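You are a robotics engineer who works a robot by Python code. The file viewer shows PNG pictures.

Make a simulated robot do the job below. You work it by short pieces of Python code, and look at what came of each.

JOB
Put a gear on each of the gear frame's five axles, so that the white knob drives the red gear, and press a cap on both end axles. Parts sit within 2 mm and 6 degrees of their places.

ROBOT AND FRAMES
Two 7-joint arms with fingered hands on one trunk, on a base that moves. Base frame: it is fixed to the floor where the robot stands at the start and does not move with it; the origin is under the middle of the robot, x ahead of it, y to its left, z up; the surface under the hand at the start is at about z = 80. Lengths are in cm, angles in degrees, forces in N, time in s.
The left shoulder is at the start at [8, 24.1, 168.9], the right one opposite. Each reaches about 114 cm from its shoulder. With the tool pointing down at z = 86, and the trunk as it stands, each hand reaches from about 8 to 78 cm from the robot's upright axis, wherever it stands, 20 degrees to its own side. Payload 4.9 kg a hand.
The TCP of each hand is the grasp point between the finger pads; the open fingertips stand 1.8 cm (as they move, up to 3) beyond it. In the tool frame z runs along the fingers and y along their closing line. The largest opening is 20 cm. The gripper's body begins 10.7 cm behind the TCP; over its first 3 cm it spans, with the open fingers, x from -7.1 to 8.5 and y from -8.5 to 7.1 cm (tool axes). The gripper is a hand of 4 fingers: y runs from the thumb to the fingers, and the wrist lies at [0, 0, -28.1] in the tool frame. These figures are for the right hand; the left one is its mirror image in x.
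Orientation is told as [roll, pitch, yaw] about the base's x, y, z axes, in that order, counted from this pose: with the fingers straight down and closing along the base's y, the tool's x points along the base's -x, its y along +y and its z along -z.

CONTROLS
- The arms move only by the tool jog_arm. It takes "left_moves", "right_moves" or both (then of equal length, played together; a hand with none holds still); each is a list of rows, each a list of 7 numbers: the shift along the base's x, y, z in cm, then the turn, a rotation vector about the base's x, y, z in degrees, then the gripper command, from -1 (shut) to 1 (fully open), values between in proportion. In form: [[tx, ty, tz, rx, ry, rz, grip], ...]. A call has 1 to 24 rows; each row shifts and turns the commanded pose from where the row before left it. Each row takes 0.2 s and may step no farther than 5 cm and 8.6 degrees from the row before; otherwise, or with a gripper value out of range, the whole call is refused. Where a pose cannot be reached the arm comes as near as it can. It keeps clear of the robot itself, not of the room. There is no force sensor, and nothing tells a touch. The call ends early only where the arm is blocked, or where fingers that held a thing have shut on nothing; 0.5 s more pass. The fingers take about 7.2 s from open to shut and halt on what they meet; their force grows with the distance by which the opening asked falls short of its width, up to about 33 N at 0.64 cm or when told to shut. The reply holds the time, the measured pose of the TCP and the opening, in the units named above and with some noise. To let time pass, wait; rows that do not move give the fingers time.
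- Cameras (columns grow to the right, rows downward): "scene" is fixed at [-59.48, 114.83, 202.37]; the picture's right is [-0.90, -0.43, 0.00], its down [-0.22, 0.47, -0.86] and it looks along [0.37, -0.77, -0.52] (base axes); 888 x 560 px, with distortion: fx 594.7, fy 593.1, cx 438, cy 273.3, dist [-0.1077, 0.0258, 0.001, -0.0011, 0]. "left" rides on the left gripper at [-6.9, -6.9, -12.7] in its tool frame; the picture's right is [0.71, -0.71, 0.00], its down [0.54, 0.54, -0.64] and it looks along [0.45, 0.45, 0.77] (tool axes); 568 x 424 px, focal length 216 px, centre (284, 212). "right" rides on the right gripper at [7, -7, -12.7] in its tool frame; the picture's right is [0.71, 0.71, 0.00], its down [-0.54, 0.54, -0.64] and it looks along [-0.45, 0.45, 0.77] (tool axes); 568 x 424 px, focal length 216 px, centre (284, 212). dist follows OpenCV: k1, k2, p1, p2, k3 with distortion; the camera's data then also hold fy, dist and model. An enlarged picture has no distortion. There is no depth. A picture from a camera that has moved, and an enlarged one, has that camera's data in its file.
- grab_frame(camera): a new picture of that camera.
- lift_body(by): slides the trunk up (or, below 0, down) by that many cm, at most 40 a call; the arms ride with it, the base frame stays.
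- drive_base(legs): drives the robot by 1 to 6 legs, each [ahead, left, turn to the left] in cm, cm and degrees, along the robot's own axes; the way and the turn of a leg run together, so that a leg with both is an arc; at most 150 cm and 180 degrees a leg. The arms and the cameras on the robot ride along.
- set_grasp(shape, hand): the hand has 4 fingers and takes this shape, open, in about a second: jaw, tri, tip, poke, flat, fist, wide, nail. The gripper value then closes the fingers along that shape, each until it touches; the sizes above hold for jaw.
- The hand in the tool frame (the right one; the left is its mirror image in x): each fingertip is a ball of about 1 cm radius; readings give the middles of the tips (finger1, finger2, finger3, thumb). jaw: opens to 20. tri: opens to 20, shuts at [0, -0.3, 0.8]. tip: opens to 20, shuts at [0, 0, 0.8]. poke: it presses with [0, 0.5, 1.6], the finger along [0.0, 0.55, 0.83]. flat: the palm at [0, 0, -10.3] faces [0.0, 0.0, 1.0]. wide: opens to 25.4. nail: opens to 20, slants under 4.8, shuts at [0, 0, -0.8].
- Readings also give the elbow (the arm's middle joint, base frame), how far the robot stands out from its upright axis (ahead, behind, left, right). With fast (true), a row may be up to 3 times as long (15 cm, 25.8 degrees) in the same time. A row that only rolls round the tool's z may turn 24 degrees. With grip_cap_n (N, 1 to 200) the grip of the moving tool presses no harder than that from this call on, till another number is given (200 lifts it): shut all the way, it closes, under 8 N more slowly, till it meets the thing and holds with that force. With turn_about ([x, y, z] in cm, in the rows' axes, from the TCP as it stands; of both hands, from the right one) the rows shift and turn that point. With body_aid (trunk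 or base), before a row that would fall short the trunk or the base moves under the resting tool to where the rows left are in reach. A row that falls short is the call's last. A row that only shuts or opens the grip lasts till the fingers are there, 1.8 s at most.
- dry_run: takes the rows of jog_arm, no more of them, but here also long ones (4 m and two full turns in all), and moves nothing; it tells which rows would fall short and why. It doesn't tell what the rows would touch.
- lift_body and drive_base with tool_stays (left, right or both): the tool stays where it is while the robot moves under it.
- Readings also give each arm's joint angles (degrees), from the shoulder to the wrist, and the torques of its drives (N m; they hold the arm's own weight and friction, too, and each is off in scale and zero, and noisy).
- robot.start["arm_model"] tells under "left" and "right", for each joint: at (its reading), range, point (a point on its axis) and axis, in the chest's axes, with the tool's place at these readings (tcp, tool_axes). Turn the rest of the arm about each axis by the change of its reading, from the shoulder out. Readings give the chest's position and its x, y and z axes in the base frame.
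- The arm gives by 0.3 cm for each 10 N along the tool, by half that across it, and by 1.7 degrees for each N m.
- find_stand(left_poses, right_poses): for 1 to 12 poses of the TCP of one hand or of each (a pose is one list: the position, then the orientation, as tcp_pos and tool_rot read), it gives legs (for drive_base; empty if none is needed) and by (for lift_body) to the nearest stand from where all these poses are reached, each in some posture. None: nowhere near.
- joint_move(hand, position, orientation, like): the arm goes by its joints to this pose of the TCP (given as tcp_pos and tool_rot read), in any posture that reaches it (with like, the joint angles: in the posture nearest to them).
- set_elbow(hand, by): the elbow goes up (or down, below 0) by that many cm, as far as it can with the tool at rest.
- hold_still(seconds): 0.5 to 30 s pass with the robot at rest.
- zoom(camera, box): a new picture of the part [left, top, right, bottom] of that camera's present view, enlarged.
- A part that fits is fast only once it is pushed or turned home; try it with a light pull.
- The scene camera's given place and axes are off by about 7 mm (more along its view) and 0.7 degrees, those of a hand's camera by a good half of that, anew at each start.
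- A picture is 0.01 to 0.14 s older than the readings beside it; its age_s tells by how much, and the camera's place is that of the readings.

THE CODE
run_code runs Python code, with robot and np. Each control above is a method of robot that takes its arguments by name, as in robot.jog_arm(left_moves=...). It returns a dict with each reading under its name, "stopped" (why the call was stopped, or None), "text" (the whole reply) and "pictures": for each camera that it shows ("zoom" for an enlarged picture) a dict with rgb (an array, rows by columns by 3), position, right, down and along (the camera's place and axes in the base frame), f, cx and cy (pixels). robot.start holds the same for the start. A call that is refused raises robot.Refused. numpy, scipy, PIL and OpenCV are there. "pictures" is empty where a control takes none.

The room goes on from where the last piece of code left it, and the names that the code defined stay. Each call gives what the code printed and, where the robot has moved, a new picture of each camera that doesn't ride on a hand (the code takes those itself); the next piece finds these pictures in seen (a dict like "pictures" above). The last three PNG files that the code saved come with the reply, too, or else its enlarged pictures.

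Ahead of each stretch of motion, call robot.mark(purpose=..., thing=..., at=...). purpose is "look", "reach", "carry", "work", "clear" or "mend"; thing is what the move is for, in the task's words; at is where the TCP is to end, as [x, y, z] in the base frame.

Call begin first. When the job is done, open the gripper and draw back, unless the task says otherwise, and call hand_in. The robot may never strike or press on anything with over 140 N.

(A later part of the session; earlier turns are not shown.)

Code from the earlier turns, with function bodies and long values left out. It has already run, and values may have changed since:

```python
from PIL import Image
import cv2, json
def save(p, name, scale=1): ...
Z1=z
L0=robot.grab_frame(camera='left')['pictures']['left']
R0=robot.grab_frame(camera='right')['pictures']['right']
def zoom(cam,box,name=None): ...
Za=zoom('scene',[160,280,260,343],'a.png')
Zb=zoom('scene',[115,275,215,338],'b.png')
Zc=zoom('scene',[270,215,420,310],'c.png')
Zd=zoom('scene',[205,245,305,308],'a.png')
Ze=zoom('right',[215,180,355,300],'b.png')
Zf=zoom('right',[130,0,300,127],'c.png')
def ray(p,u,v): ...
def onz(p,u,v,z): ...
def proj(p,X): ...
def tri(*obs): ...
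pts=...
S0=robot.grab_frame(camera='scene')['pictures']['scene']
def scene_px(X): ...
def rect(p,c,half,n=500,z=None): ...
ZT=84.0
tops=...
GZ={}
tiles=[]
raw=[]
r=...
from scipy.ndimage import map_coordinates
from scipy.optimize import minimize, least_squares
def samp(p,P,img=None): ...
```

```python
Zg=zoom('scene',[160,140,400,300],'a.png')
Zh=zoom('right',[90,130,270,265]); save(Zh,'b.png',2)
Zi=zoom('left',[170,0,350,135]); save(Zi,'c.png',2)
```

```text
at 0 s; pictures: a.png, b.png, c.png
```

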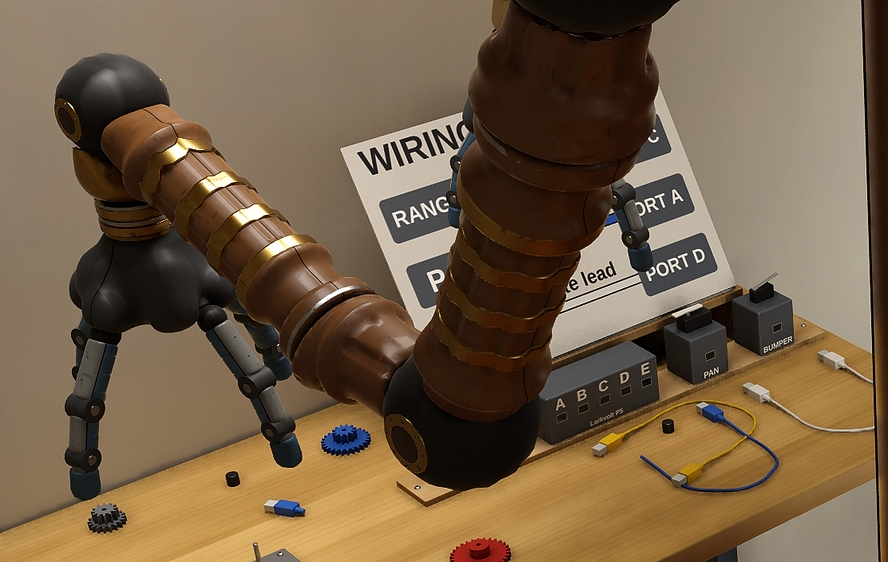

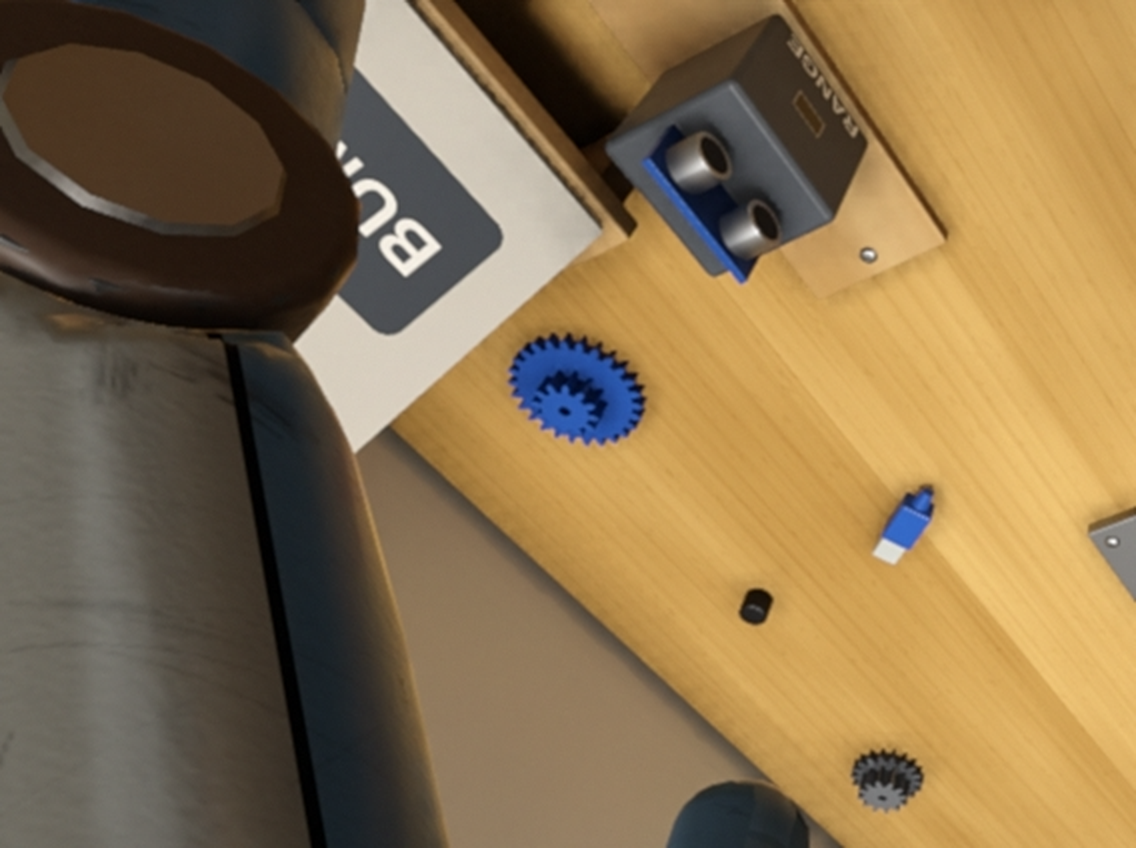

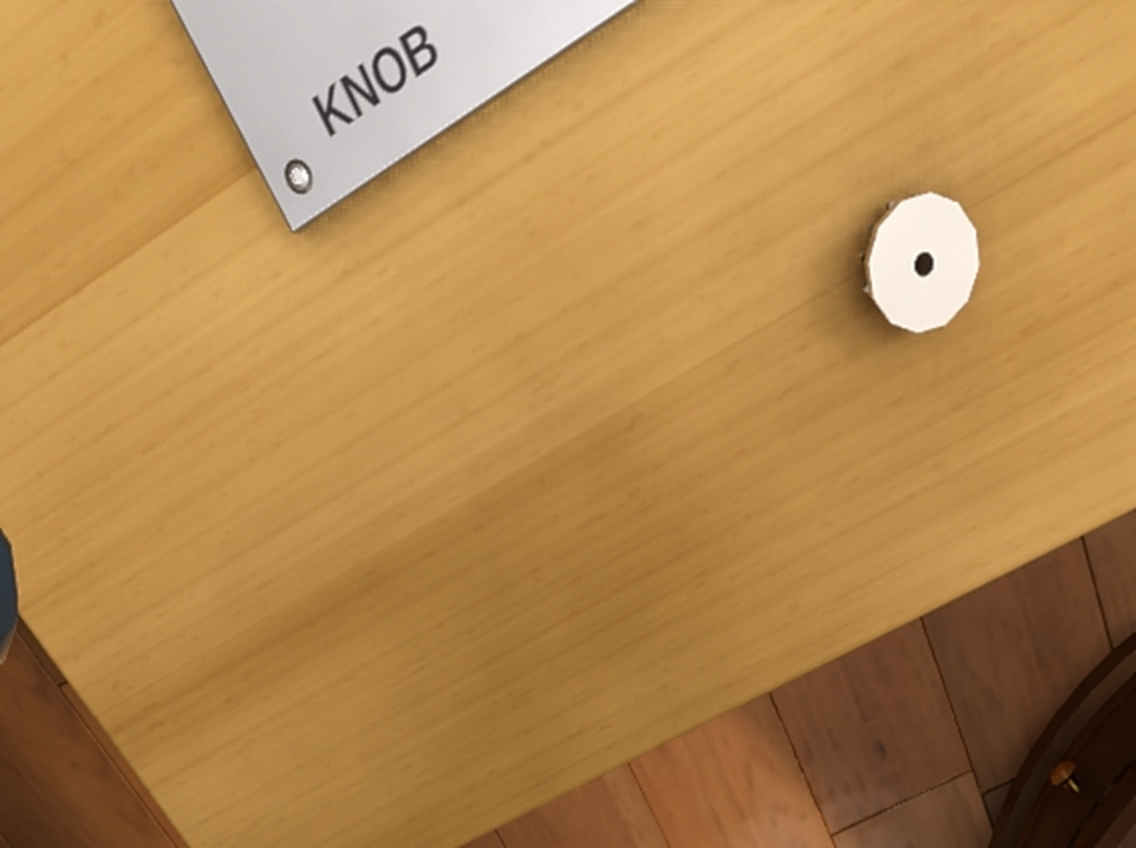

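```python
from scipy.spatial.transform import Rotation as Rot
def camR(p):
    M=np.stack([p['right'],p['down'],p['along']],1); U,_,V=np.linalg.svd(M); return U@V
def corr(p,e):
    R=camR(p); q=dict(p); q['position']=np.array(p['position'])+R@e[:3]; R2=R@Rot.from_rotvec(np.radians(e[3:6])).as_matrix()
    q['right'],q['down'],q['along']=R2.T; return q
for z in (Z1,Za,Zb,Zc,Zd,Zg,*GZ.values()): z['cam']='scene'
for z in (R0,Ze,Zf,Zh): z['cam']='right'
for z in (L0,Zi): z['cam']='left'
pts['knob']=((Za,687,366),(Ze,475.5,136),(Zi,461.7,131.7))
pts['s2']=pts['s2']+((Zi,149,87.7),)
pts['blue']=((Zd,391,154),(Zh,282,205.3))
pts['gray']=((Za,193.5,50),(Zh,441.3,398.8))
pts['cap1']=((Zd,108,267),(Zh,377,306))
pts['sw']=((Zd,577,299),(Zh,434,127.3))
pts['boardTL']=((Zg,340.5,149),(R0,37,300))
pts['tblNL']=((Z1,218,566),(L0,211,150))
del pts['tblNL']
names=list(pts)
X0=np.array([tri(*pts[k])[0] for k in names])
def res(x):
    E={'scene':x[:6],'right':x[6:12],'left':x[12:18]}; zt=x[18]; X=dict(zip(names,x[19:].reshape(-1,3))); r=[]
    for k in names:
        for p,u,v in pts[k]: r+=list((proj(corr(p,E[p['cam']]),X[k])-[u,v])/(1.0 if 'top' not in k and 'cap' not in k else 2))
    r+=list(x[:6]/[.7,.7,1.2,.5,.5,.5])+list(x[6:12]/[.3,.3,.4,.3,.3,.3])+list(x[12:18]/[.3,.3,.4,.3,.3,.3])
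    for k in ('gray','green','yellow','red','blue'): r.append((X[k][2]-zt-1.8)/0.03)
    for k in ('s2','s3','s4'): r.append((X[k][2]-X['s1'][2])/0.03)
    r.append((zt-80)/1.5)
    return np.array(r)
s=least_squares(res,np.r_[np.zeros(18),80,X0.ravel()])
print(s.x[:19],np.sqrt(np.mean(s.fun**2)))
E={'scene':s.x[:6],'right':s.x[6:12],'left':s.x[12:18]}; P0=dict(zip(names,s.x[19:].reshape(-1,3))); zt=s.x[18]
a=np.radians(-20.5); nrm=np.array([np.cos(a),np.sin(a),0]); tan_=np.array([-np.sin(a),np.cos(a),0])
for k,v in P0.items(): print(k,v,'n,t',round(v@nrm,1),round(v@tan_,1))
Zhc=corr(Zh,E['right'])
for nm,uv in [('faredge1',(196,214)),('faredge2',(380,388))]:
    v=onz(Zhc,*uv,zt); print(nm,v,v@nrm,v@tan_)
for zz in (85,86,88):
  for nm,uv in [('ledge',(317,113)),('boardBL',(300,115)),('boxtop',(356,137))]:
    v=onz(Zhc,*uv,zz); print(nm,v,round(v@nrm,1),round(v@tan_,1))
Zic=corr(Zi,E['left'])
for uv in [(250,416),(560,259)]:
    v=onz(Zic,*uv,zt); print('near',v,v@nrm)
```

```text
[-0.25  0.38  0.61 -0.52 -0.15 -0.63  0.16 -0.29 -0.08  0.09  0.1  -0.03 -0.2   0.04 -0.48  0.1  -0.13 -0.2  79.94] 0.3647965995513826
A1top [86.53  6.13 85.45] n,t 78.9 36.0
A2top [83.9   3.41 82.92] n,t 77.4 32.6
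A3top [85.09  0.23 83.89] n,t 79.6 30.0
A4top [81.55 -2.7  84.93] n,t 77.3 26.0
A5top [81.98 -6.94 86.56] n,t 79.2 22.2
s1 [92.47  7.12 80.76] n,t 84.1 39.1
s2 [82.49 10.64 80.76] n,t 73.5 38.9
s3 [75.46 -9.28 80.76] n,t 73.9 17.7
s4 [ 85.4  -12.82  80.76] n,t 84.5 17.9
knob [69.81  0.37 83.72] n,t 65.3 24.8
gray [107.19  -9.86  81.74] n,t 103.9 28.3
green [111.67   7.01  81.73] n,t 102.1 45.7
yellow [98.07 13.18 81.74] n,t 87.2 46.7
red [ 66.76 -22.41  81.73] n,t 70.4 2.4
blue [ 95.55 -34.58  81.74] n,t 101.6 1.1
cap1 [100.88 -22.17  81.07] n,t 102.3 14.6
cap2 [ 63.89 -53.74  80.98] n,t 78.7 -28.0
sw [ 81.03 -29.69  80.76] n,t 86.3 0.6
boardTL [ 96.49 -42.58 113.35] n,t 105.3 -6.1
faredge1 [103.43 -39.31  79.94] 110.64812330771379 -0.5992423681652805
faredge2 [112.51 -14.65  79.94] 110.51554270471986 25.678253891511197
ledge [ 83.44 -37.    85.  ] 91.1 -5.4
boardBL [ 84.43 -37.77  85.  ] 92.3 -5.8
boxtop [ 83.19 -34.01  85.  ] 89.8 -2.7
ledge [ 82.73 -37.04  86.  ] 90.5 -5.7
boardBL [ 83.7  -37.79  86.  ] 91.6 -6.1
boxtop [ 82.48 -34.12  86.  ] 89.2 -3.1
ledge [ 81.32 -37.11  88.  ] 89.2 -6.3
boardBL [ 82.24 -37.83  88.  ] 90.3 -6.6
boxtop [ 81.08 -34.33  88.  ] 88.0 -3.8
near [67.76 20.55 79.94] 56.274240277833584
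near [60.49 -0.18 79.94] 56.724010306310376
at 0 s; pictures: none, as the robot has not moved
```

```python
poses=[[95.5,-34.6,82.4,0,0,-65],[111.7,7,82.4,0,0,-20],[98,13.2,82.4,0,0,0],[66.8,-22.4,82.4,0,0,-20],[69.8,0.4,84,0,0,0],[100.9,-22.2,82,0,0,-65],[63.9,-53.7,82,0,0,-40],[84,3,84,0,0,0],[82,-7,98,0,0,0]]
r=robot.find_stand(right_poses=poses); print(r['text'])
def segd(p1,q1,p2,q2):
    s=np.linspace(0,1,40)[:,None]; A=p1+(q1-p1)*s; d=(q2-p2)/np.linalg.norm(q2-p2)
    return np.linalg.norm(np.cross(A-p2,d),axis=1).min()
cs=np.array([-59.48,114.83,202.37])
out=[]
for n0 in (22,25,28):
 for t0 in range(0,32,4):
  for h in range(15,50,5):
   for L in (10,15,20,25,30,35):
    c=nrm*n0+tan_*t0; R=Rot.from_euler('z',h,degrees=True).as_matrix(); T=lambda v:c+R@np.array(v,float)-[0,0,L]
    sh,el,wr,tc=T([8,24,169]),T([28,18.3,129.3]),T([67,10,142.5]),T([67,10,114])
    m=99
    for tg in (P0['A1top'],P0['A2top']-[0,0,2],P0['A5top']):
        m=min(m,segd(sh,el,cs,tg)-6.5,segd(el,wr,cs,tg)-5,segd(wr,tc,cs,tg)-12,segd(c,c+[0,0,180],cs,tg)-17)
    rs=T([8,-24,169]); ds=[np.linalg.norm(np.array(p[:3])+[0,0,28]-rs) for p in poses]
    az=np.degrees(np.arctan2(*(P0['cap2']-rs)[[1,0]]))-h
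    rh=T([60,-31.7,115.8])
    dl=np.linalg.norm((tc-P0['yellow'])[:2])
    if m>0 and max(ds)<82 and min(ds)>33 and dl>29: out.append((n0,t0,h,L,round(m,1),round(max(ds)),round(min(ds)),round(az),round(dl),round(rh@nrm),round(rh@tan_)))
for o in sorted(out,key=lambda o:-o[7])[:40]: print([float(v) for v in o])
```

```text
legs: [[45.0, 15.0, 0.0]]
by: -20.0
[22.0, 8.0, 25.0, 30.0, 0.1, 81.0, 39.0, -82.0, 30.0, 87.0, 29.0]
[22.0, 8.0, 25.0, 35.0, 3.3, 79.0, 35.0, -82.0, 30.0, 87.0, 29.0]
[22.0, 4.0, 30.0, 35.0, 2.6, 80.0, 35.0, -85.0, 34.0, 85.0, 30.0]
[22.0, 12.0, 25.0, 35.0, 1.9, 77.0, 35.0, -86.0, 32.0, 87.0, 33.0]
[22.0, 0.0, 35.0, 35.0, 2.1, 80.0, 35.0, -88.0, 38.0, 82.0, 31.0]
[22.0, 8.0, 30.0, 30.0, 2.0, 79.0, 38.0, -90.0, 36.0, 85.0, 34.0]
[22.0, 8.0, 30.0, 35.0, 5.4, 77.0, 34.0, -90.0, 36.0, 85.0, 34.0]
[25.0, 0.0, 35.0, 35.0, 1.2, 78.0, 33.0, -91.0, 35.0, 85.0, 31.0]
[25.0, 24.0, 20.0, 10.0, 0.1, 82.0, 48.0, -91.0, 34.0, 91.0, 39.0]
[25.0, 8.0, 30.0, 30.0, 1.2, 77.0, 36.0, -92.0, 34.0, 88.0, 34.0]
[22.0, 4.0, 35.0, 30.0, 1.1, 79.0, 38.0, -93.0, 40.0, 82.0, 35.0]
[22.0, 4.0, 35.0, 35.0, 4.7, 78.0, 34.0, -93.0, 40.0, 82.0, 35.0]
[22.0, 12.0, 30.0, 30.0, 1.3, 76.0, 38.0, -94.0, 38.0, 85.0, 38.0]
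[22.0, 12.0, 30.0, 35.0, 3.6, 75.0, 34.0, -94.0, 38.0, 85.0, 38.0]
[28.0, 8.0, 30.0, 30.0, 0.4, 75.0, 34.0, -95.0, 31.0, 91.0, 34.0]
[22.0, 0.0, 40.0, 30.0, 0.6, 80.0, 38.0, -96.0, 44.0, 79.0, 37.0]
[22.0, 0.0, 40.0, 35.0, 4.2, 79.0, 34.0, -96.0, 44.0, 79.0, 37.0]
[25.0, 4.0, 35.0, 30.0, 0.3, 77.0, 36.0, -96.0, 37.0, 85.0, 35.0]
[22.0, 8.0, 35.0, 25.0, 0.2, 79.0, 41.0, -97.0, 42.0, 82.0, 39.0]
[22.0, 8.0, 35.0, 30.0, 3.7, 77.0, 37.0, -97.0, 42.0, 82.0, 39.0]
[22.0, 8.0, 35.0, 35.0, 7.2, 75.0, 34.0, -97.0, 42.0, 82.0, 39.0]
[22.0, 16.0, 30.0, 35.0, 0.7, 73.0, 35.0, -97.0, 41.0, 85.0, 42.0]
[25.0, 8.0, 35.0, 30.0, 2.9, 75.0, 36.0, -100.0, 39.0, 85.0, 39.0]
[22.0, 4.0, 40.0, 30.0, 3.0, 78.0, 37.0, -101.0, 46.0, 79.0, 41.0]
[22.0, 4.0, 40.0, 35.0, 6.6, 76.0, 34.0, -101.0, 46.0, 79.0, 41.0]
[22.0, 12.0, 35.0, 25.0, 0.7, 77.0, 41.0, -101.0, 44.0, 82.0, 43.0]
[22.0, 12.0, 35.0, 30.0, 3.0, 75.0, 37.0, -101.0, 44.0, 82.0, 43.0]
[22.0, 12.0, 35.0, 35.0, 5.3, 73.0, 34.0, -101.0, 44.0, 82.0, 43.0]
[28.0, 8.0, 35.0, 30.0, 2.0, 73.0, 34.0, -103.0, 37.0, 88.0, 39.0]
[22.0, 0.0, 45.0, 30.0, 2.5, 79.0, 37.0, -104.0, 50.0, 76.0, 41.0]
[22.0, 0.0, 45.0, 35.0, 6.2, 77.0, 34.0, -104.0, 50.0, 76.0, 41.0]
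[22.0, 16.0, 35.0, 30.0, 0.3, 73.0, 37.0, -104.0, 47.0, 82.0, 47.0]
[22.0, 16.0, 35.0, 35.0, 2.5, 71.0, 33.0, -104.0, 47.0, 82.0, 47.0]
[25.0, 4.0, 40.0, 30.0, 2.0, 76.0, 35.0, -104.0, 43.0, 82.0, 41.0]
[25.0, 12.0, 35.0, 30.0, 1.4, 73.0, 36.0, -104.0, 42.0, 85.0, 43.0]
[22.0, 8.0, 40.0, 25.0, 1.8, 77.0, 41.0, -105.0, 48.0, 79.0, 45.0]
[22.0, 8.0, 40.0, 30.0, 5.4, 75.0, 37.0, -105.0, 48.0, 79.0, 45.0]
[22.0, 8.0, 40.0, 35.0, 9.1, 74.0, 33.0, -105.0, 48.0, 79.0, 45.0]
[25.0, 0.0, 45.0, 30.0, 1.5, 77.0, 35.0, -107.0, 47.0, 79.0, 41.0]
[28.0, 4.0, 40.0, 30.0, 1.1, 74.0, 34.0, -107.0, 41.0, 85.0, 41.0]
at 0 s; pictures: scene
```

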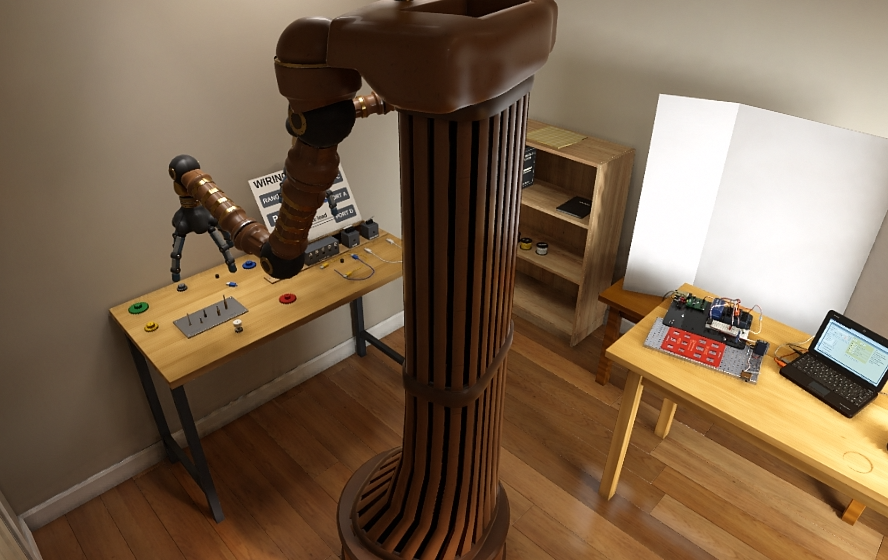

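```python
AM=robot.start['arm_model']
def fk(hand,q):
    m=AM[hand]; R=np.eye(3); t=np.zeros(3); P=[]
    for i in range(7):
        p=np.array(m['point'][i]); ax=np.array(m['axis'][i]); ax=ax/np.linalg.norm(ax)
        P.append(R@p+t)
        Ri=Rot.from_rotvec(ax*np.radians(q[i]-m['at'][i])).as_matrix()
        t=R@(p-Ri@p)+t; R=R@Ri
    return R@np.array(m['tcp'])+t, R@np.array(m['tool_axes']).T, np.array(P)
RT0=np.diag([-1.,1,-1])
def toolR(rpy): return Rot.from_euler('xyz',rpy,degrees=True).as_matrix()@RT0
rng=np.array(AM['right']['range'])
def ik(pos,rpy,c,h,q0):
    Rc=Rot.from_euler('z',h,degrees=True).as_matrix(); p=Rc.T@(np.array(pos)-c); Rd=Rc.T@toolR(rpy)
    mid=rng.mean(1); hw=(rng[:,1]-rng[:,0])/2
    def f(q):
        t,R,P=fk('right',q); return np.r_[t-p,np.degrees(Rot.from_matrix(R@Rd.T).as_rotvec())*.5,0.15*((q-mid)/hw)**3]
    s=least_squares(f,np.clip(q0,rng[:,0]+1,rng[:,1]-1),bounds=(rng[:,0],rng[:,1]))
    return s.x,np.linalg.norm(s.fun[:6]),c+Rc@fk('right',s.x)[2][3]
def sim(n0,t0,h,L,doik=True):
    c=nrm*n0+tan_*t0; R=Rot.from_euler('z',h,degrees=True).as_matrix(); T=lambda v:c+R@np.array(v,float)-[0,0,L]
    im=S0['rgb'].copy(); ov=im.copy()
    for a_,b_,rad in [(T([8,24,169]),T([28,18.3,129.3]),6.5),(T([28,18.3,129.3]),T([67,10,142.5]),4.5),(T([67,10,142.5]),T([67,10,128]),4),(T([67,10,128]),T([67,10,114]),9),(c+[0,0,60],c+[0,0,180-L],16)]:
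        for s_ in np.linspace(0,1,40):
            X=a_+(b_-a_)*s_; w=(X-cs)@Za['along']; cv2.circle(ov,tuple(int(v) for v in scene_px(X)),int(rad*595/w),(255,0,255),-1)
    im=(0.5*im+0.5*ov).astype(np.uint8)
    if doik:
        q=np.array(robot.start['right_joint angles']); print(n0,t0,h,L,c,'left hand',T([67,10,114.5]),'right',T([60,-31.7,115.8]))
        for p in poses+[[63.9,-53.7,92,0,0,-40]]:
            qq,e,el=ik(p[:3],p[3:],c+[0.7,0,169-L],h,q); print(p,qq.round(),round(e,2),el.round())
    return im[100:450,0:450]
ims=[sim(22,6,35,28),sim(20,8,35,25,False),sim(22,4,40,25,False),sim(25,22,22,12)]
Image.fromarray(np.vstack([np.hstack(ims[:2]),np.hstack(ims[2:])])).resize((1350,1050)).save('a.png')
```

```text
22 6 35 28 [22.71 -2.08  0.  ] left hand [71.86 44.54 86.5 ] right [90.04  6.36 87.8 ]
[95.5, -34.6, 82.4, 0, 0, -65] [  96.   84. -125.   97.   78.  -57.   17.] 0.0 [ 68. -54. 134.]
[111.7, 7, 82.4, 0, 0, -20] [ 46.  63. -89.  59.  66. -78. -20.] 0.0 [ 83. -21. 121.]
[98, 13.2, 82.4, 0, 0, 0] [  50.   64. -100.   83.   65.  -78.  -17.] 0.0 [ 83. -24. 121.]
[66.8, -22.4, 82.4, 0, 0, -20] [  99.   85. -147.  137.   39.  -60.   20.] 0.0 [ 64. -56. 134.]
[69.8, 0.4, 84, 0, 0, 0] [  68.   73. -129.  131.   50.  -74.   20.] 0.0 [ 80. -37. 126.]
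[100.9, -22.2, 82, 0, 0, -65] [  86.   73. -113.   92.   71.  -69.   23.] 0.0 [ 73. -48. 126.]
[63.9, -53.7, 82, 0, 0, -40] [ 107.   99. -147.  112.   80.  -49.  -11.] 11.28 [ 59. -59. 145.]
[84, 3, 84, 0, 0, 0] [  67.   71. -117.  113.   61.  -75.   -0.] 0.0 [ 80. -36. 125.]
[82, -7, 98, 0, 0, 0] [  80.   88. -113.  131.   73.  -75.   -1.] 0.0 [ 77. -46. 138.]
[63.9, -53.7, 92, 0, 0, -40] [ 107.  114. -147.  123.   85.  -44.  -10.] 10.27 [ 58. -57. 156.]
25 22 22 12 [31.12 11.85  0.  ] left hand [ 89.5   46.22 102.5 ] right [ 98.63   4.94 103.8 ]
[95.5, -34.6, 82.4, 0, 0, -65] [  93.   64. -123.   78.   67.  -55.   -3.] 0.0 [ 63. -43. 135.]
[111.7, 7, 82.4, 0, 0, -20] [ 40.  44. -77.  53.  45. -72. -33.] 0.0 [ 79. -14. 126.]
[98, 13.2, 82.4, 0, 0, 0] [ 53.  38. -95.  79.  39. -78. -34.] 0.0 [ 73. -18. 122.]
[66.8, -22.4, 82.4, 0, 0, -20] [ 107.   68. -147.  113.   43.  -60.  -16.] 4.43 [ 53. -47. 137.]
[69.8, 0.4, 84, 0, 0, 0] [  81.   57. -147.  119.   30.  -69.    0.] 0.0 [ 68. -37. 130.]
[100.9, -22.2, 82, 0, 0, -65] [  85.   52. -110.   77.   55.  -66.    3.] 0.0 [ 67. -37. 129.]
[63.9, -53.7, 82, 0, 0, -40] [ 107.   76. -147.   74.   91.  -44.  -54.] 8.29 [ 54. -50. 143.]
[84, 3, 84, 0, 0, 0] [  72.   56. -130.  105.   43.  -69.  -13.] 0.0 [ 73. -33. 130.]
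[82, -7, 98, 0, 0, 0] [  81.   78. -132.  126.   53.  -66.  -10.] 0.0 [ 72. -43. 145.]
[63.9, -53.7, 92, 0, 0, -40] [ 107.   90. -147.   91.   90.  -46.  -44.] 9.08 [ 54. -52. 154.]
at 0 s; pictures: a.png
```

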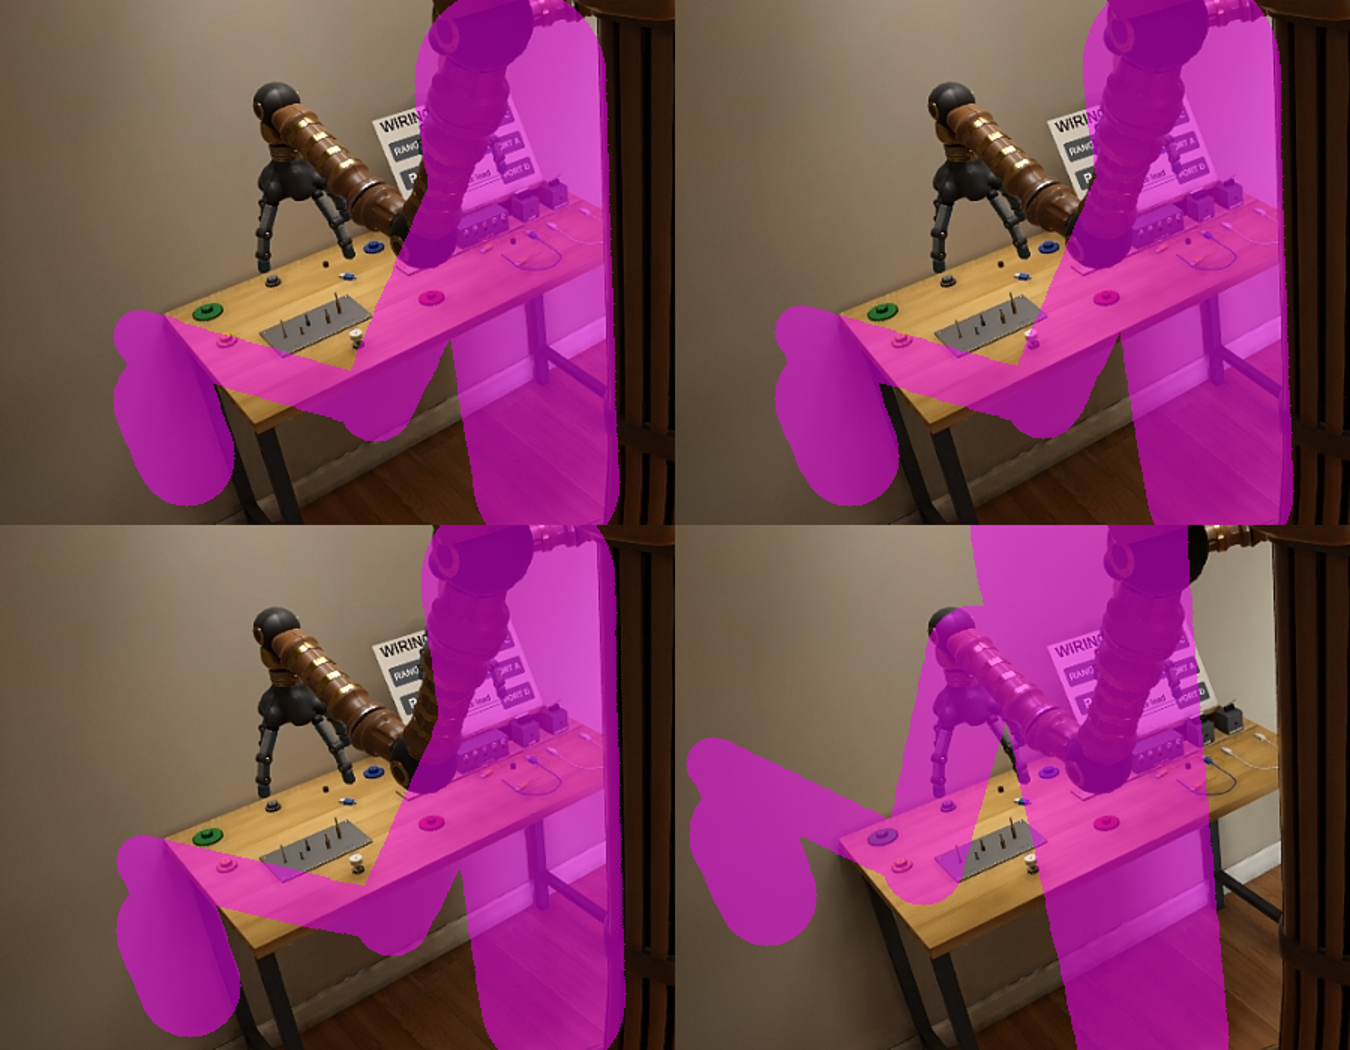

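```python
def dry(hand,n0,t0,h,L,wps):
    c=nrm*n0+tan_*t0; R=Rot.from_euler('z',h,degrees=True).as_matrix()
    cur=np.array(robot.start[hand+'_tcp_pos'],float); yaw=0; rows=[]
    for w in wps:
        p=R.T@(np.array(w[:3])-c)+[0,0,L]; y=w[3]-h
        rows.append([*map(float,p-cur),0,0,float(y-yaw),1]); cur=p; yaw=y
    return robot.dry_run(**{hand+'_moves':rows})
r=dry('left',18,0,-50,22,[[92,-25,94,-155],[95.5,-34.6,82.4,-155],[84,3,92,-100],[98,13,82.4,-100],[111.7,7,82.4,-130],[66.8,-22.4,82.4,-100],[69.8,0.4,84,-100],[63.9,-53.7,82,-130],[82,-7,94,-100]])
print(r.keys()); print(r['text'])
r=dry('right',30,20,-5,28,[[92,-25,94,-65],[95.5,-34.6,82.4,-65],[84,3,92,-10],[98,13,82.4,-10],[111.7,7,82.4,-30],[66.8,-22.4,82.4,-10],[69.8,0.4,84,-10],[63.9,-53.7,82,-30],[82,-7,94,-10]])
print(r['text'])
```

```text
dict_keys(['stopped', 'text', 'every row is in reach', 'left fingertips at the last pose, as now bent (base frame)', 'pictures'])
every row is in reach
left fingertips at the last pose, as now bent (base frame): [[49.2, 41.1, 115.3], [50.5, 56.6, 115.3], [35.0, 58.0, 115.3], [33.7, 42.5, 115.3]]
right hand would fall short: row 4, 5, 6 (row 4: the arm would meet the other arm; short by 10.9 cm and 0.0 degrees; another posture of the arm reaches the last pose; with body_aid the robot looks for a place from which the rows are in reach)
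right fingertips at the last pose, as now bent (base frame): [[37.0, -10.0, 121.4], [48.8, -0.1, 121.4], [58.7, -11.9, 121.4], [46.9, -21.9, 121.4]]
at 0 s; pictures: scene
```

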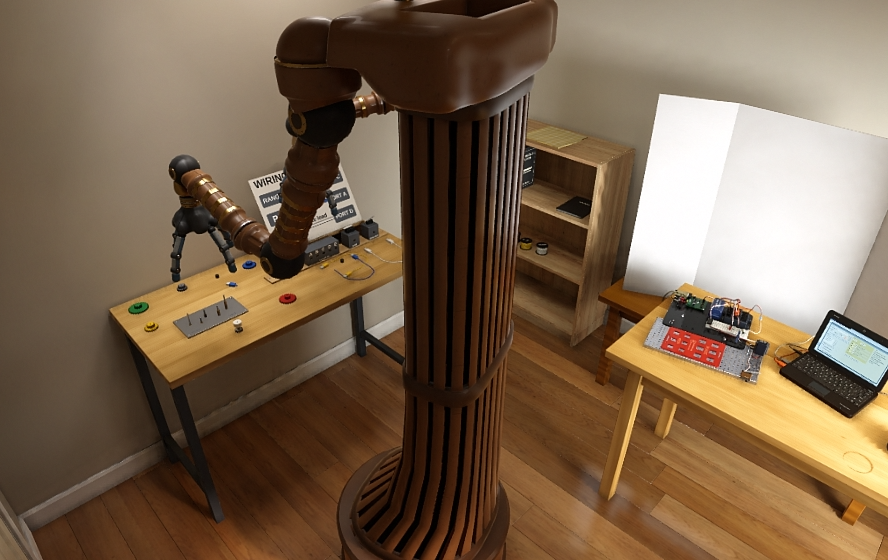

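```python
def sray(u,v):
    K=np.array([[594.7,0,438],[0,593.1,273.3],[0,0,1]]); x,y=cv2.undistortPoints(np.array([[[u,v]]],float),K,np.array([-0.1077,0.0258,0.001,-0.0011,0]))[0,0]
    p=corr(Za,E['scene']); return p,p['cx']+p['f']*x,p['cy']+p['f']*y
for nm,uv,z in [('shelf foot',(573,346),0),('display foot',(625,289),75),('t2',(605,350),75),('stool leg',(601,384),0),('legFR',(361,354),0)]:
    v=onz(*sray(*uv),z); print(nm,v)
c=np.array([19.1,-6.1,0]); R=Rot.from_euler('z',-48,degrees=True).as_matrix()
print('right elbow',c+R@[30,-59.6,152],'right hand',c+R@[60,-31.7,115.8])
r=dry('left',20,1,-48,20,[[67.2,10,94.5,0],[95.5,-34.6,90,-155],[95.5,-34.6,82.4,-155],[84,3,92,-100],[98,13,82.4,-100],[111.7,7,82.4,-130],[66.8,-22.4,82.4,-100],[69.8,0.4,84,-100],[100.9,-22.2,82,-140],[63.9,-53.7,82,-130],[82,-7,94,-100]])
print(r['text'])
# still pictures from the start pose, for the camera calibration
VIEWS=[]
def zoom_at(cam,X,w,p0=None,e=None):
    if cam=='scene':
        p=corr(Za,E['scene']); Xc=np.asarray(X)-p['position']; w_=Xc@p['along']; x=Xc@p['right']/w_; y=Xc@p['down']/w_
        r2=x*x+y*y; k=1-0.1077*r2+0.0258*r2*r2; u,v=438+594.7*(x*k+.002*x*y-.0011*(r2+2*x*x)),273.3+593.1*(y*k+.001*(r2+2*y*y)-.0022*x*y); W,H=888,560
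    else:
        u,v=proj(corr(p0,E[cam]),X); W,H=568,424
    h=w*H/W; l=np.clip(u-w/2,0,W-w); t=np.clip(v-h/2,0,H-h)
    z=zoom(cam,[round(l),round(t),round(l+w),round(t+h)]); z['cam']=cam; return z
SZ={k:zoom_at('scene',P0[k],40) for k in ('A1top','A3top','A5top','cap1','cap2')}
LZ0={k:zoom_at('left',P0[k],70,L0) for k in ('knob','s2')}
RZ0={k:zoom_at('right',P0[k],70,R0) for k in ('A4top','cap2','red','blue','knob')}
Image.fromarray(np.vstack([np.hstack([SZ['A1top']['rgb'],SZ['A5top']['rgb']]),np.hstack([SZ['cap1']['rgb'],SZ['cap2']['rgb']])])).save('a.png')
Image.fromarray(np.vstack([np.hstack([LZ0['knob']['rgb'],RZ0['cap2']['rgb']]),np.hstack([RZ0['red']['rgb'],RZ0['A4top']['rgb']])])).save('b.png')
```

```text
shelf foot [ -17.12 -144.72    0.  ]
display foot [-42.13 -92.63  75.  ]
t2 [-43.22 -50.95  75.  ]
stool leg [ -37.98 -120.98    0.  ]
legFR [ 82.29 -88.24   0.  ]
right elbow [ -5.12 -68.27 152.  ] right hand [ 35.69 -71.9  115.8 ]
Traceback (most recent call last):
  File "code12", line 9, in <module>
    r=dry('left',20,1,-48,20,[[67.2,10,94.5,0],[95.5,-34.6,90,-155],[95.5,-34.6,82.4,-155],[84,3,92,-100],[98,13,82.4,-100],[111.7,7,82.4,-130],[66.8,-22.4,82.4,-100],[69.8,0.4,84,-100],[100.9,-22.2,82,-140],[63.9,-53.7,82,-130],[82,-7,94,-100]])
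  File "code11", line 8, in dry
    return robot.dry_run(**{hand+'_moves':rows})
           ~~~~~~~~~~~~~^^^^^^^^^^^^^^^^^^^^^^^^
Refused: row 11 goes too far
at 0 s; pictures: scene
```

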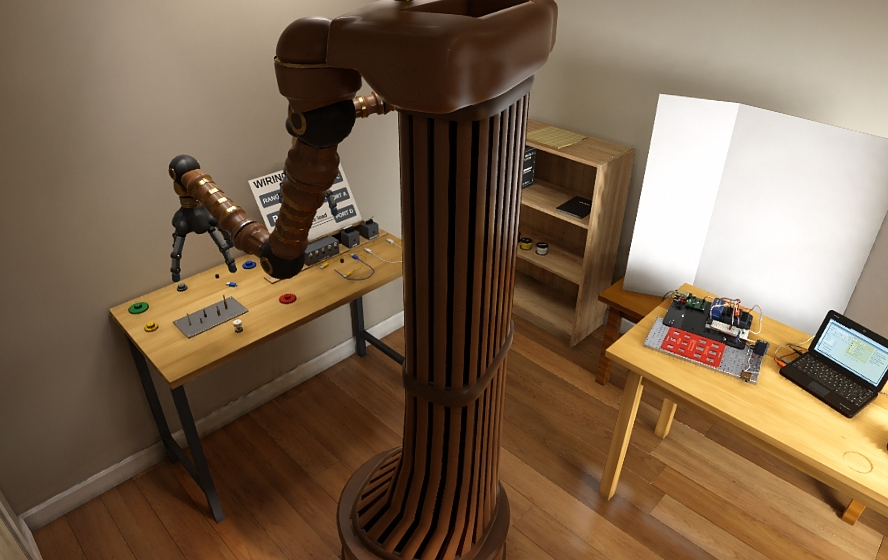

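```python
r=dry('left',20,1,-48,20,[[67.2,10,94.5,0],[95.5,-34.6,90,-155],[95.5,-34.6,82.4,-155],[84,3,92,-100],[98,13,82.4,-100],[111.7,7,82.4,-130],[66.8,-22.4,82.4,-100],[69.8,0.4,84,-100]])
print(r['text'])
r=dry('left',20,1,-48,20,[[67.2,10,94.5,0],[100.9,-22.2,82,-140],[82,-7,94,-100],[63.9,-53.7,82,-130],[86,6,94,-100]])
print(r['text'])
def zoom_at(cam,X,w,p0=None):
    if cam=='scene':
        p=corr(Za,E['scene']); Xc=np.asarray(X)-p['position']; w_=Xc@p['along']; x=Xc@p['right']/w_; y=Xc@p['down']/w_
        r2=x*x+y*y; k=1-0.1077*r2+0.0258*r2*r2; u,v=438+594.7*(x*k+.002*x*y-.0011*(r2+2*x*x)),273.3+593.1*(y*k+.001*(r2+2*y*y)-.0022*x*y); W,H=888,560
    else:
        u,v=proj(corr(p0,E[cam]),X); W,H=568,424
    h=w*H/W; l=np.clip(u-w/2,0,W-w); t=np.clip(v-h/2,0,H-h)
    z=zoom(cam,[round(l),round(t),round(l+w),round(t+h)]); z['cam']=cam; return z
SZ={k:zoom_at('scene',P0[k],40) for k in ('A1top','A3top','A5top','cap1','cap2')}
LZ0={k:zoom_at('left',P0[k],70,L0) for k in ('knob','s2')}
RZ0={k:zoom_at('right',P0[k],70,R0) for k in ('A4top','cap2','red','blue','knob')}
Image.fromarray(np.vstack([np.hstack([SZ['A1top']['rgb'],SZ['A5top']['rgb']]),np.hstack([SZ['cap1']['rgb'],SZ['cap2']['rgb']])])).save('a.png')
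Image.fromarray(np.vstack([np.hstack([LZ0['knob']['rgb'],RZ0['cap2']['rgb']]),np.hstack([RZ0['red']['rgb'],RZ0['A4top']['rgb']])])).save('b.png')
```

```text
every row is in reach
left fingertips at the last pose, as now bent (base frame): [[35.6, 33.5, 103.3], [37.5, 48.9, 103.3], [22.1, 50.8, 103.3], [20.2, 35.4, 103.3]]
every row is in reach
left fingertips at the last pose, as now bent (base frame): [[42.3, 49.2, 113.3], [44.2, 64.7, 113.3], [28.8, 66.6, 113.3], [26.9, 51.1, 113.3]]
at 0 s; pictures: scene, a.png, b.png
```

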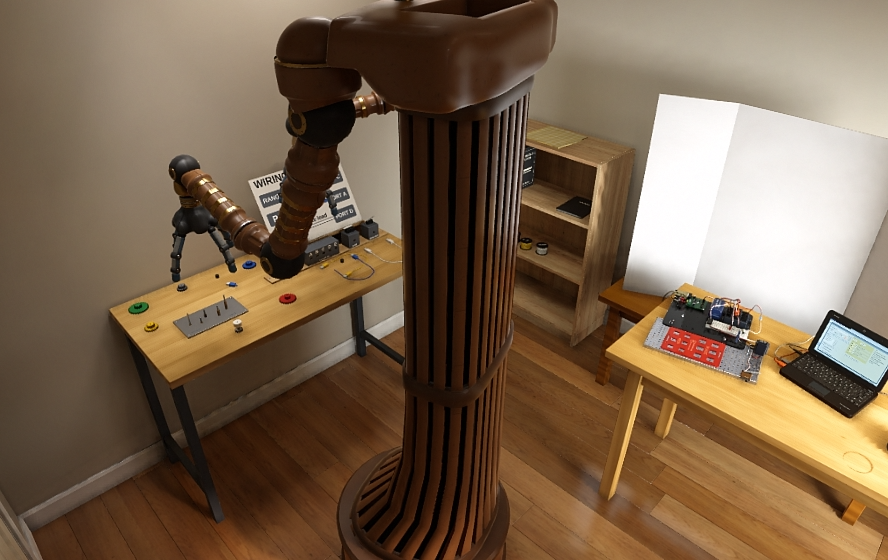

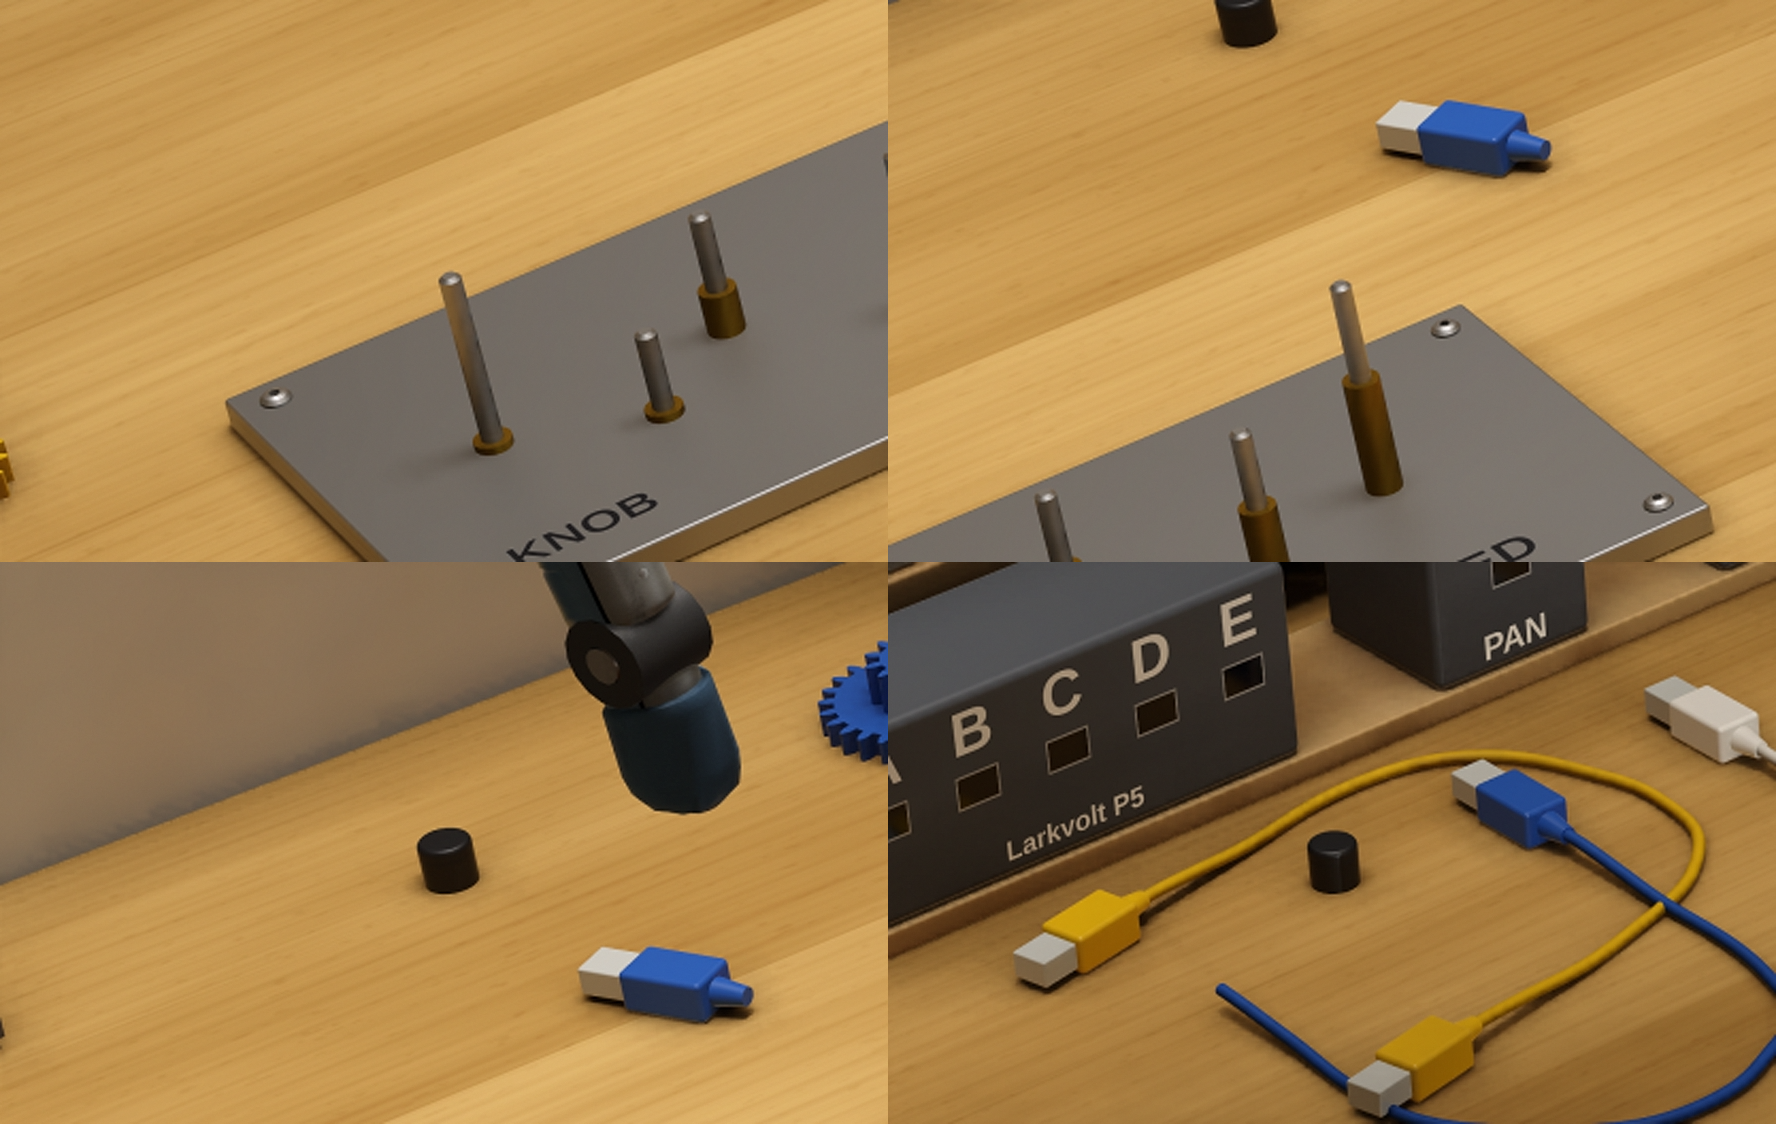

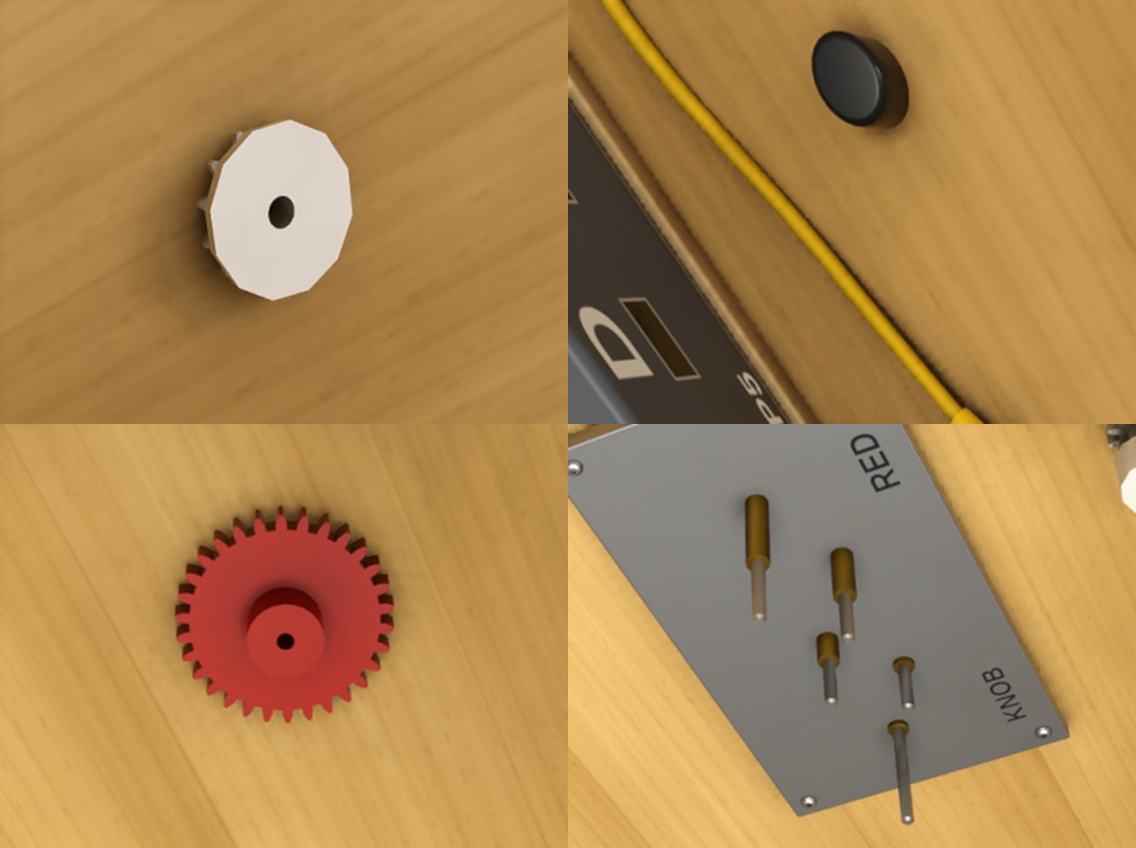

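```python
robot.mark(purpose='reach',thing='blue gear',at=[95.5,-34.6,82.0])
r=robot.drive_base(legs=[[20.5,2.3,-48]],tool_stays='left'); print(r['text'])
if not r['stopped']:
    r=robot.lift_body(by=-20); print(r['text'])
last=r
L1=robot.grab_frame(camera='left')['pictures']['left']; save(L1,'l.png',2); print(L1['position'])
R1=robot.grab_frame(camera='right')['pictures']['right']; save(R1,'r.png',2)
```

```text
clock: 1.4
left_tcp_pos: [67.2, 10.05, 114.5]
left_tool_rot: [0.2, 0.2, -0.1]
left_grip_width: 19.99
left_shape: jaw
left_fingertips: [[-10.99, 0.07, 0.8], [0.08, 10.99, 0.77], [11.08, -0.03, 0.78], [0.04, -10.98, 0.72]]
left_joint angles: [-15.7, 21.5, 4.3, 94.0, -1.9, -115.4, 101.9]
left_joint torques: [1.42, 28.67, -3.94, 12.19, -0.22, 0.32, -0.14]
left_elbow: [28.43, 18.47, 128.65]
right_tcp_pos: [59.91, -32.8, 115.89]
right_tool_rot: [0.0, 0.2, -1.1]
right_grip_width: 19.97
right_shape: jaw
right_fingertips: [[10.94, 0.02, 0.78], [-0.07, 10.93, 0.81], [-10.95, 0.01, 0.8], [0.1, -11.01, 0.82]]
right_joint angles: [63.6, 69.8, -106.8, 107.6, 65.3, -81.1, -41.0]
right_joint torques: [-0.89, 28.12, 11.01, 4.6, -0.27, -0.34, -0.25]
right_elbow: [29.38, -59.99, 152.4]
trunk travel left (down, up): [-70.7, 13.3]
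robot x, y, heading: [0.42, 0.14, -1.1]
stands out: [78.5, 30.0, 33.4, 68.4]
chest position: [1.17, -0.19, 168.87]
chest axes: [[0.9998, -0.0187, -0.0043], [0.0187, 0.9998, 0.0018], [0.0043, -0.0019, 1.0]]
cut short: leg 1
clock: 4.4
left_tcp_pos: [66.99, 10.03, 94.57]
left_tool_rot: [0.2, 0.2, -0.1]
left_grip_width: 19.99
left_shape: jaw
left_fingertips: [[-10.99, 0.07, 0.8], [0.08, 10.99, 0.77], [11.08, -0.03, 0.78], [0.04, -10.98, 0.72]]
left_joint angles: [-15.7, 21.7, 4.3, 93.9, -1.8, -115.5, 101.9]
left_joint torques: [1.19, 29.79, -3.01, 11.56, -0.2, 0.36, -0.12]
left_elbow: [28.59, 18.41, 108.94]
right_tcp_pos: [59.9, -32.56, 96.02]
right_tool_rot: [0.0, 0.1, -1.1]
right_grip_width: 19.97
right_shape: jaw
right_fingertips: [[10.94, 0.02, 0.78], [-0.07, 10.93, 0.81], [-10.95, 0.01, 0.8], [0.1, -11.01, 0.82]]
right_joint angles: [63.6, 69.7, -106.6, 107.6, 65.4, -81.3, -41.1]
right_joint torques: [-0.85, 29.26, 10.06, 3.66, -0.28, -0.26, -0.3]
right_elbow: [29.53, -60.31, 132.24]
trunk travel left (down, up): [-50.7, 33.3]
robot x, y, heading: [0.43, 0.14, -1.1]
stands out: [78.5, 30.0, 33.5, 68.3]
chest position: [1.01, -0.18, 148.86]
chest axes: [[0.9998, -0.0186, -0.004], [0.0186, 0.9998, 0.0016], [0.004, -0.0017, 1.0]]
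[ 74.08   3.11 107.24]
at 4 s; pictures: scene, l.png, r.png
```

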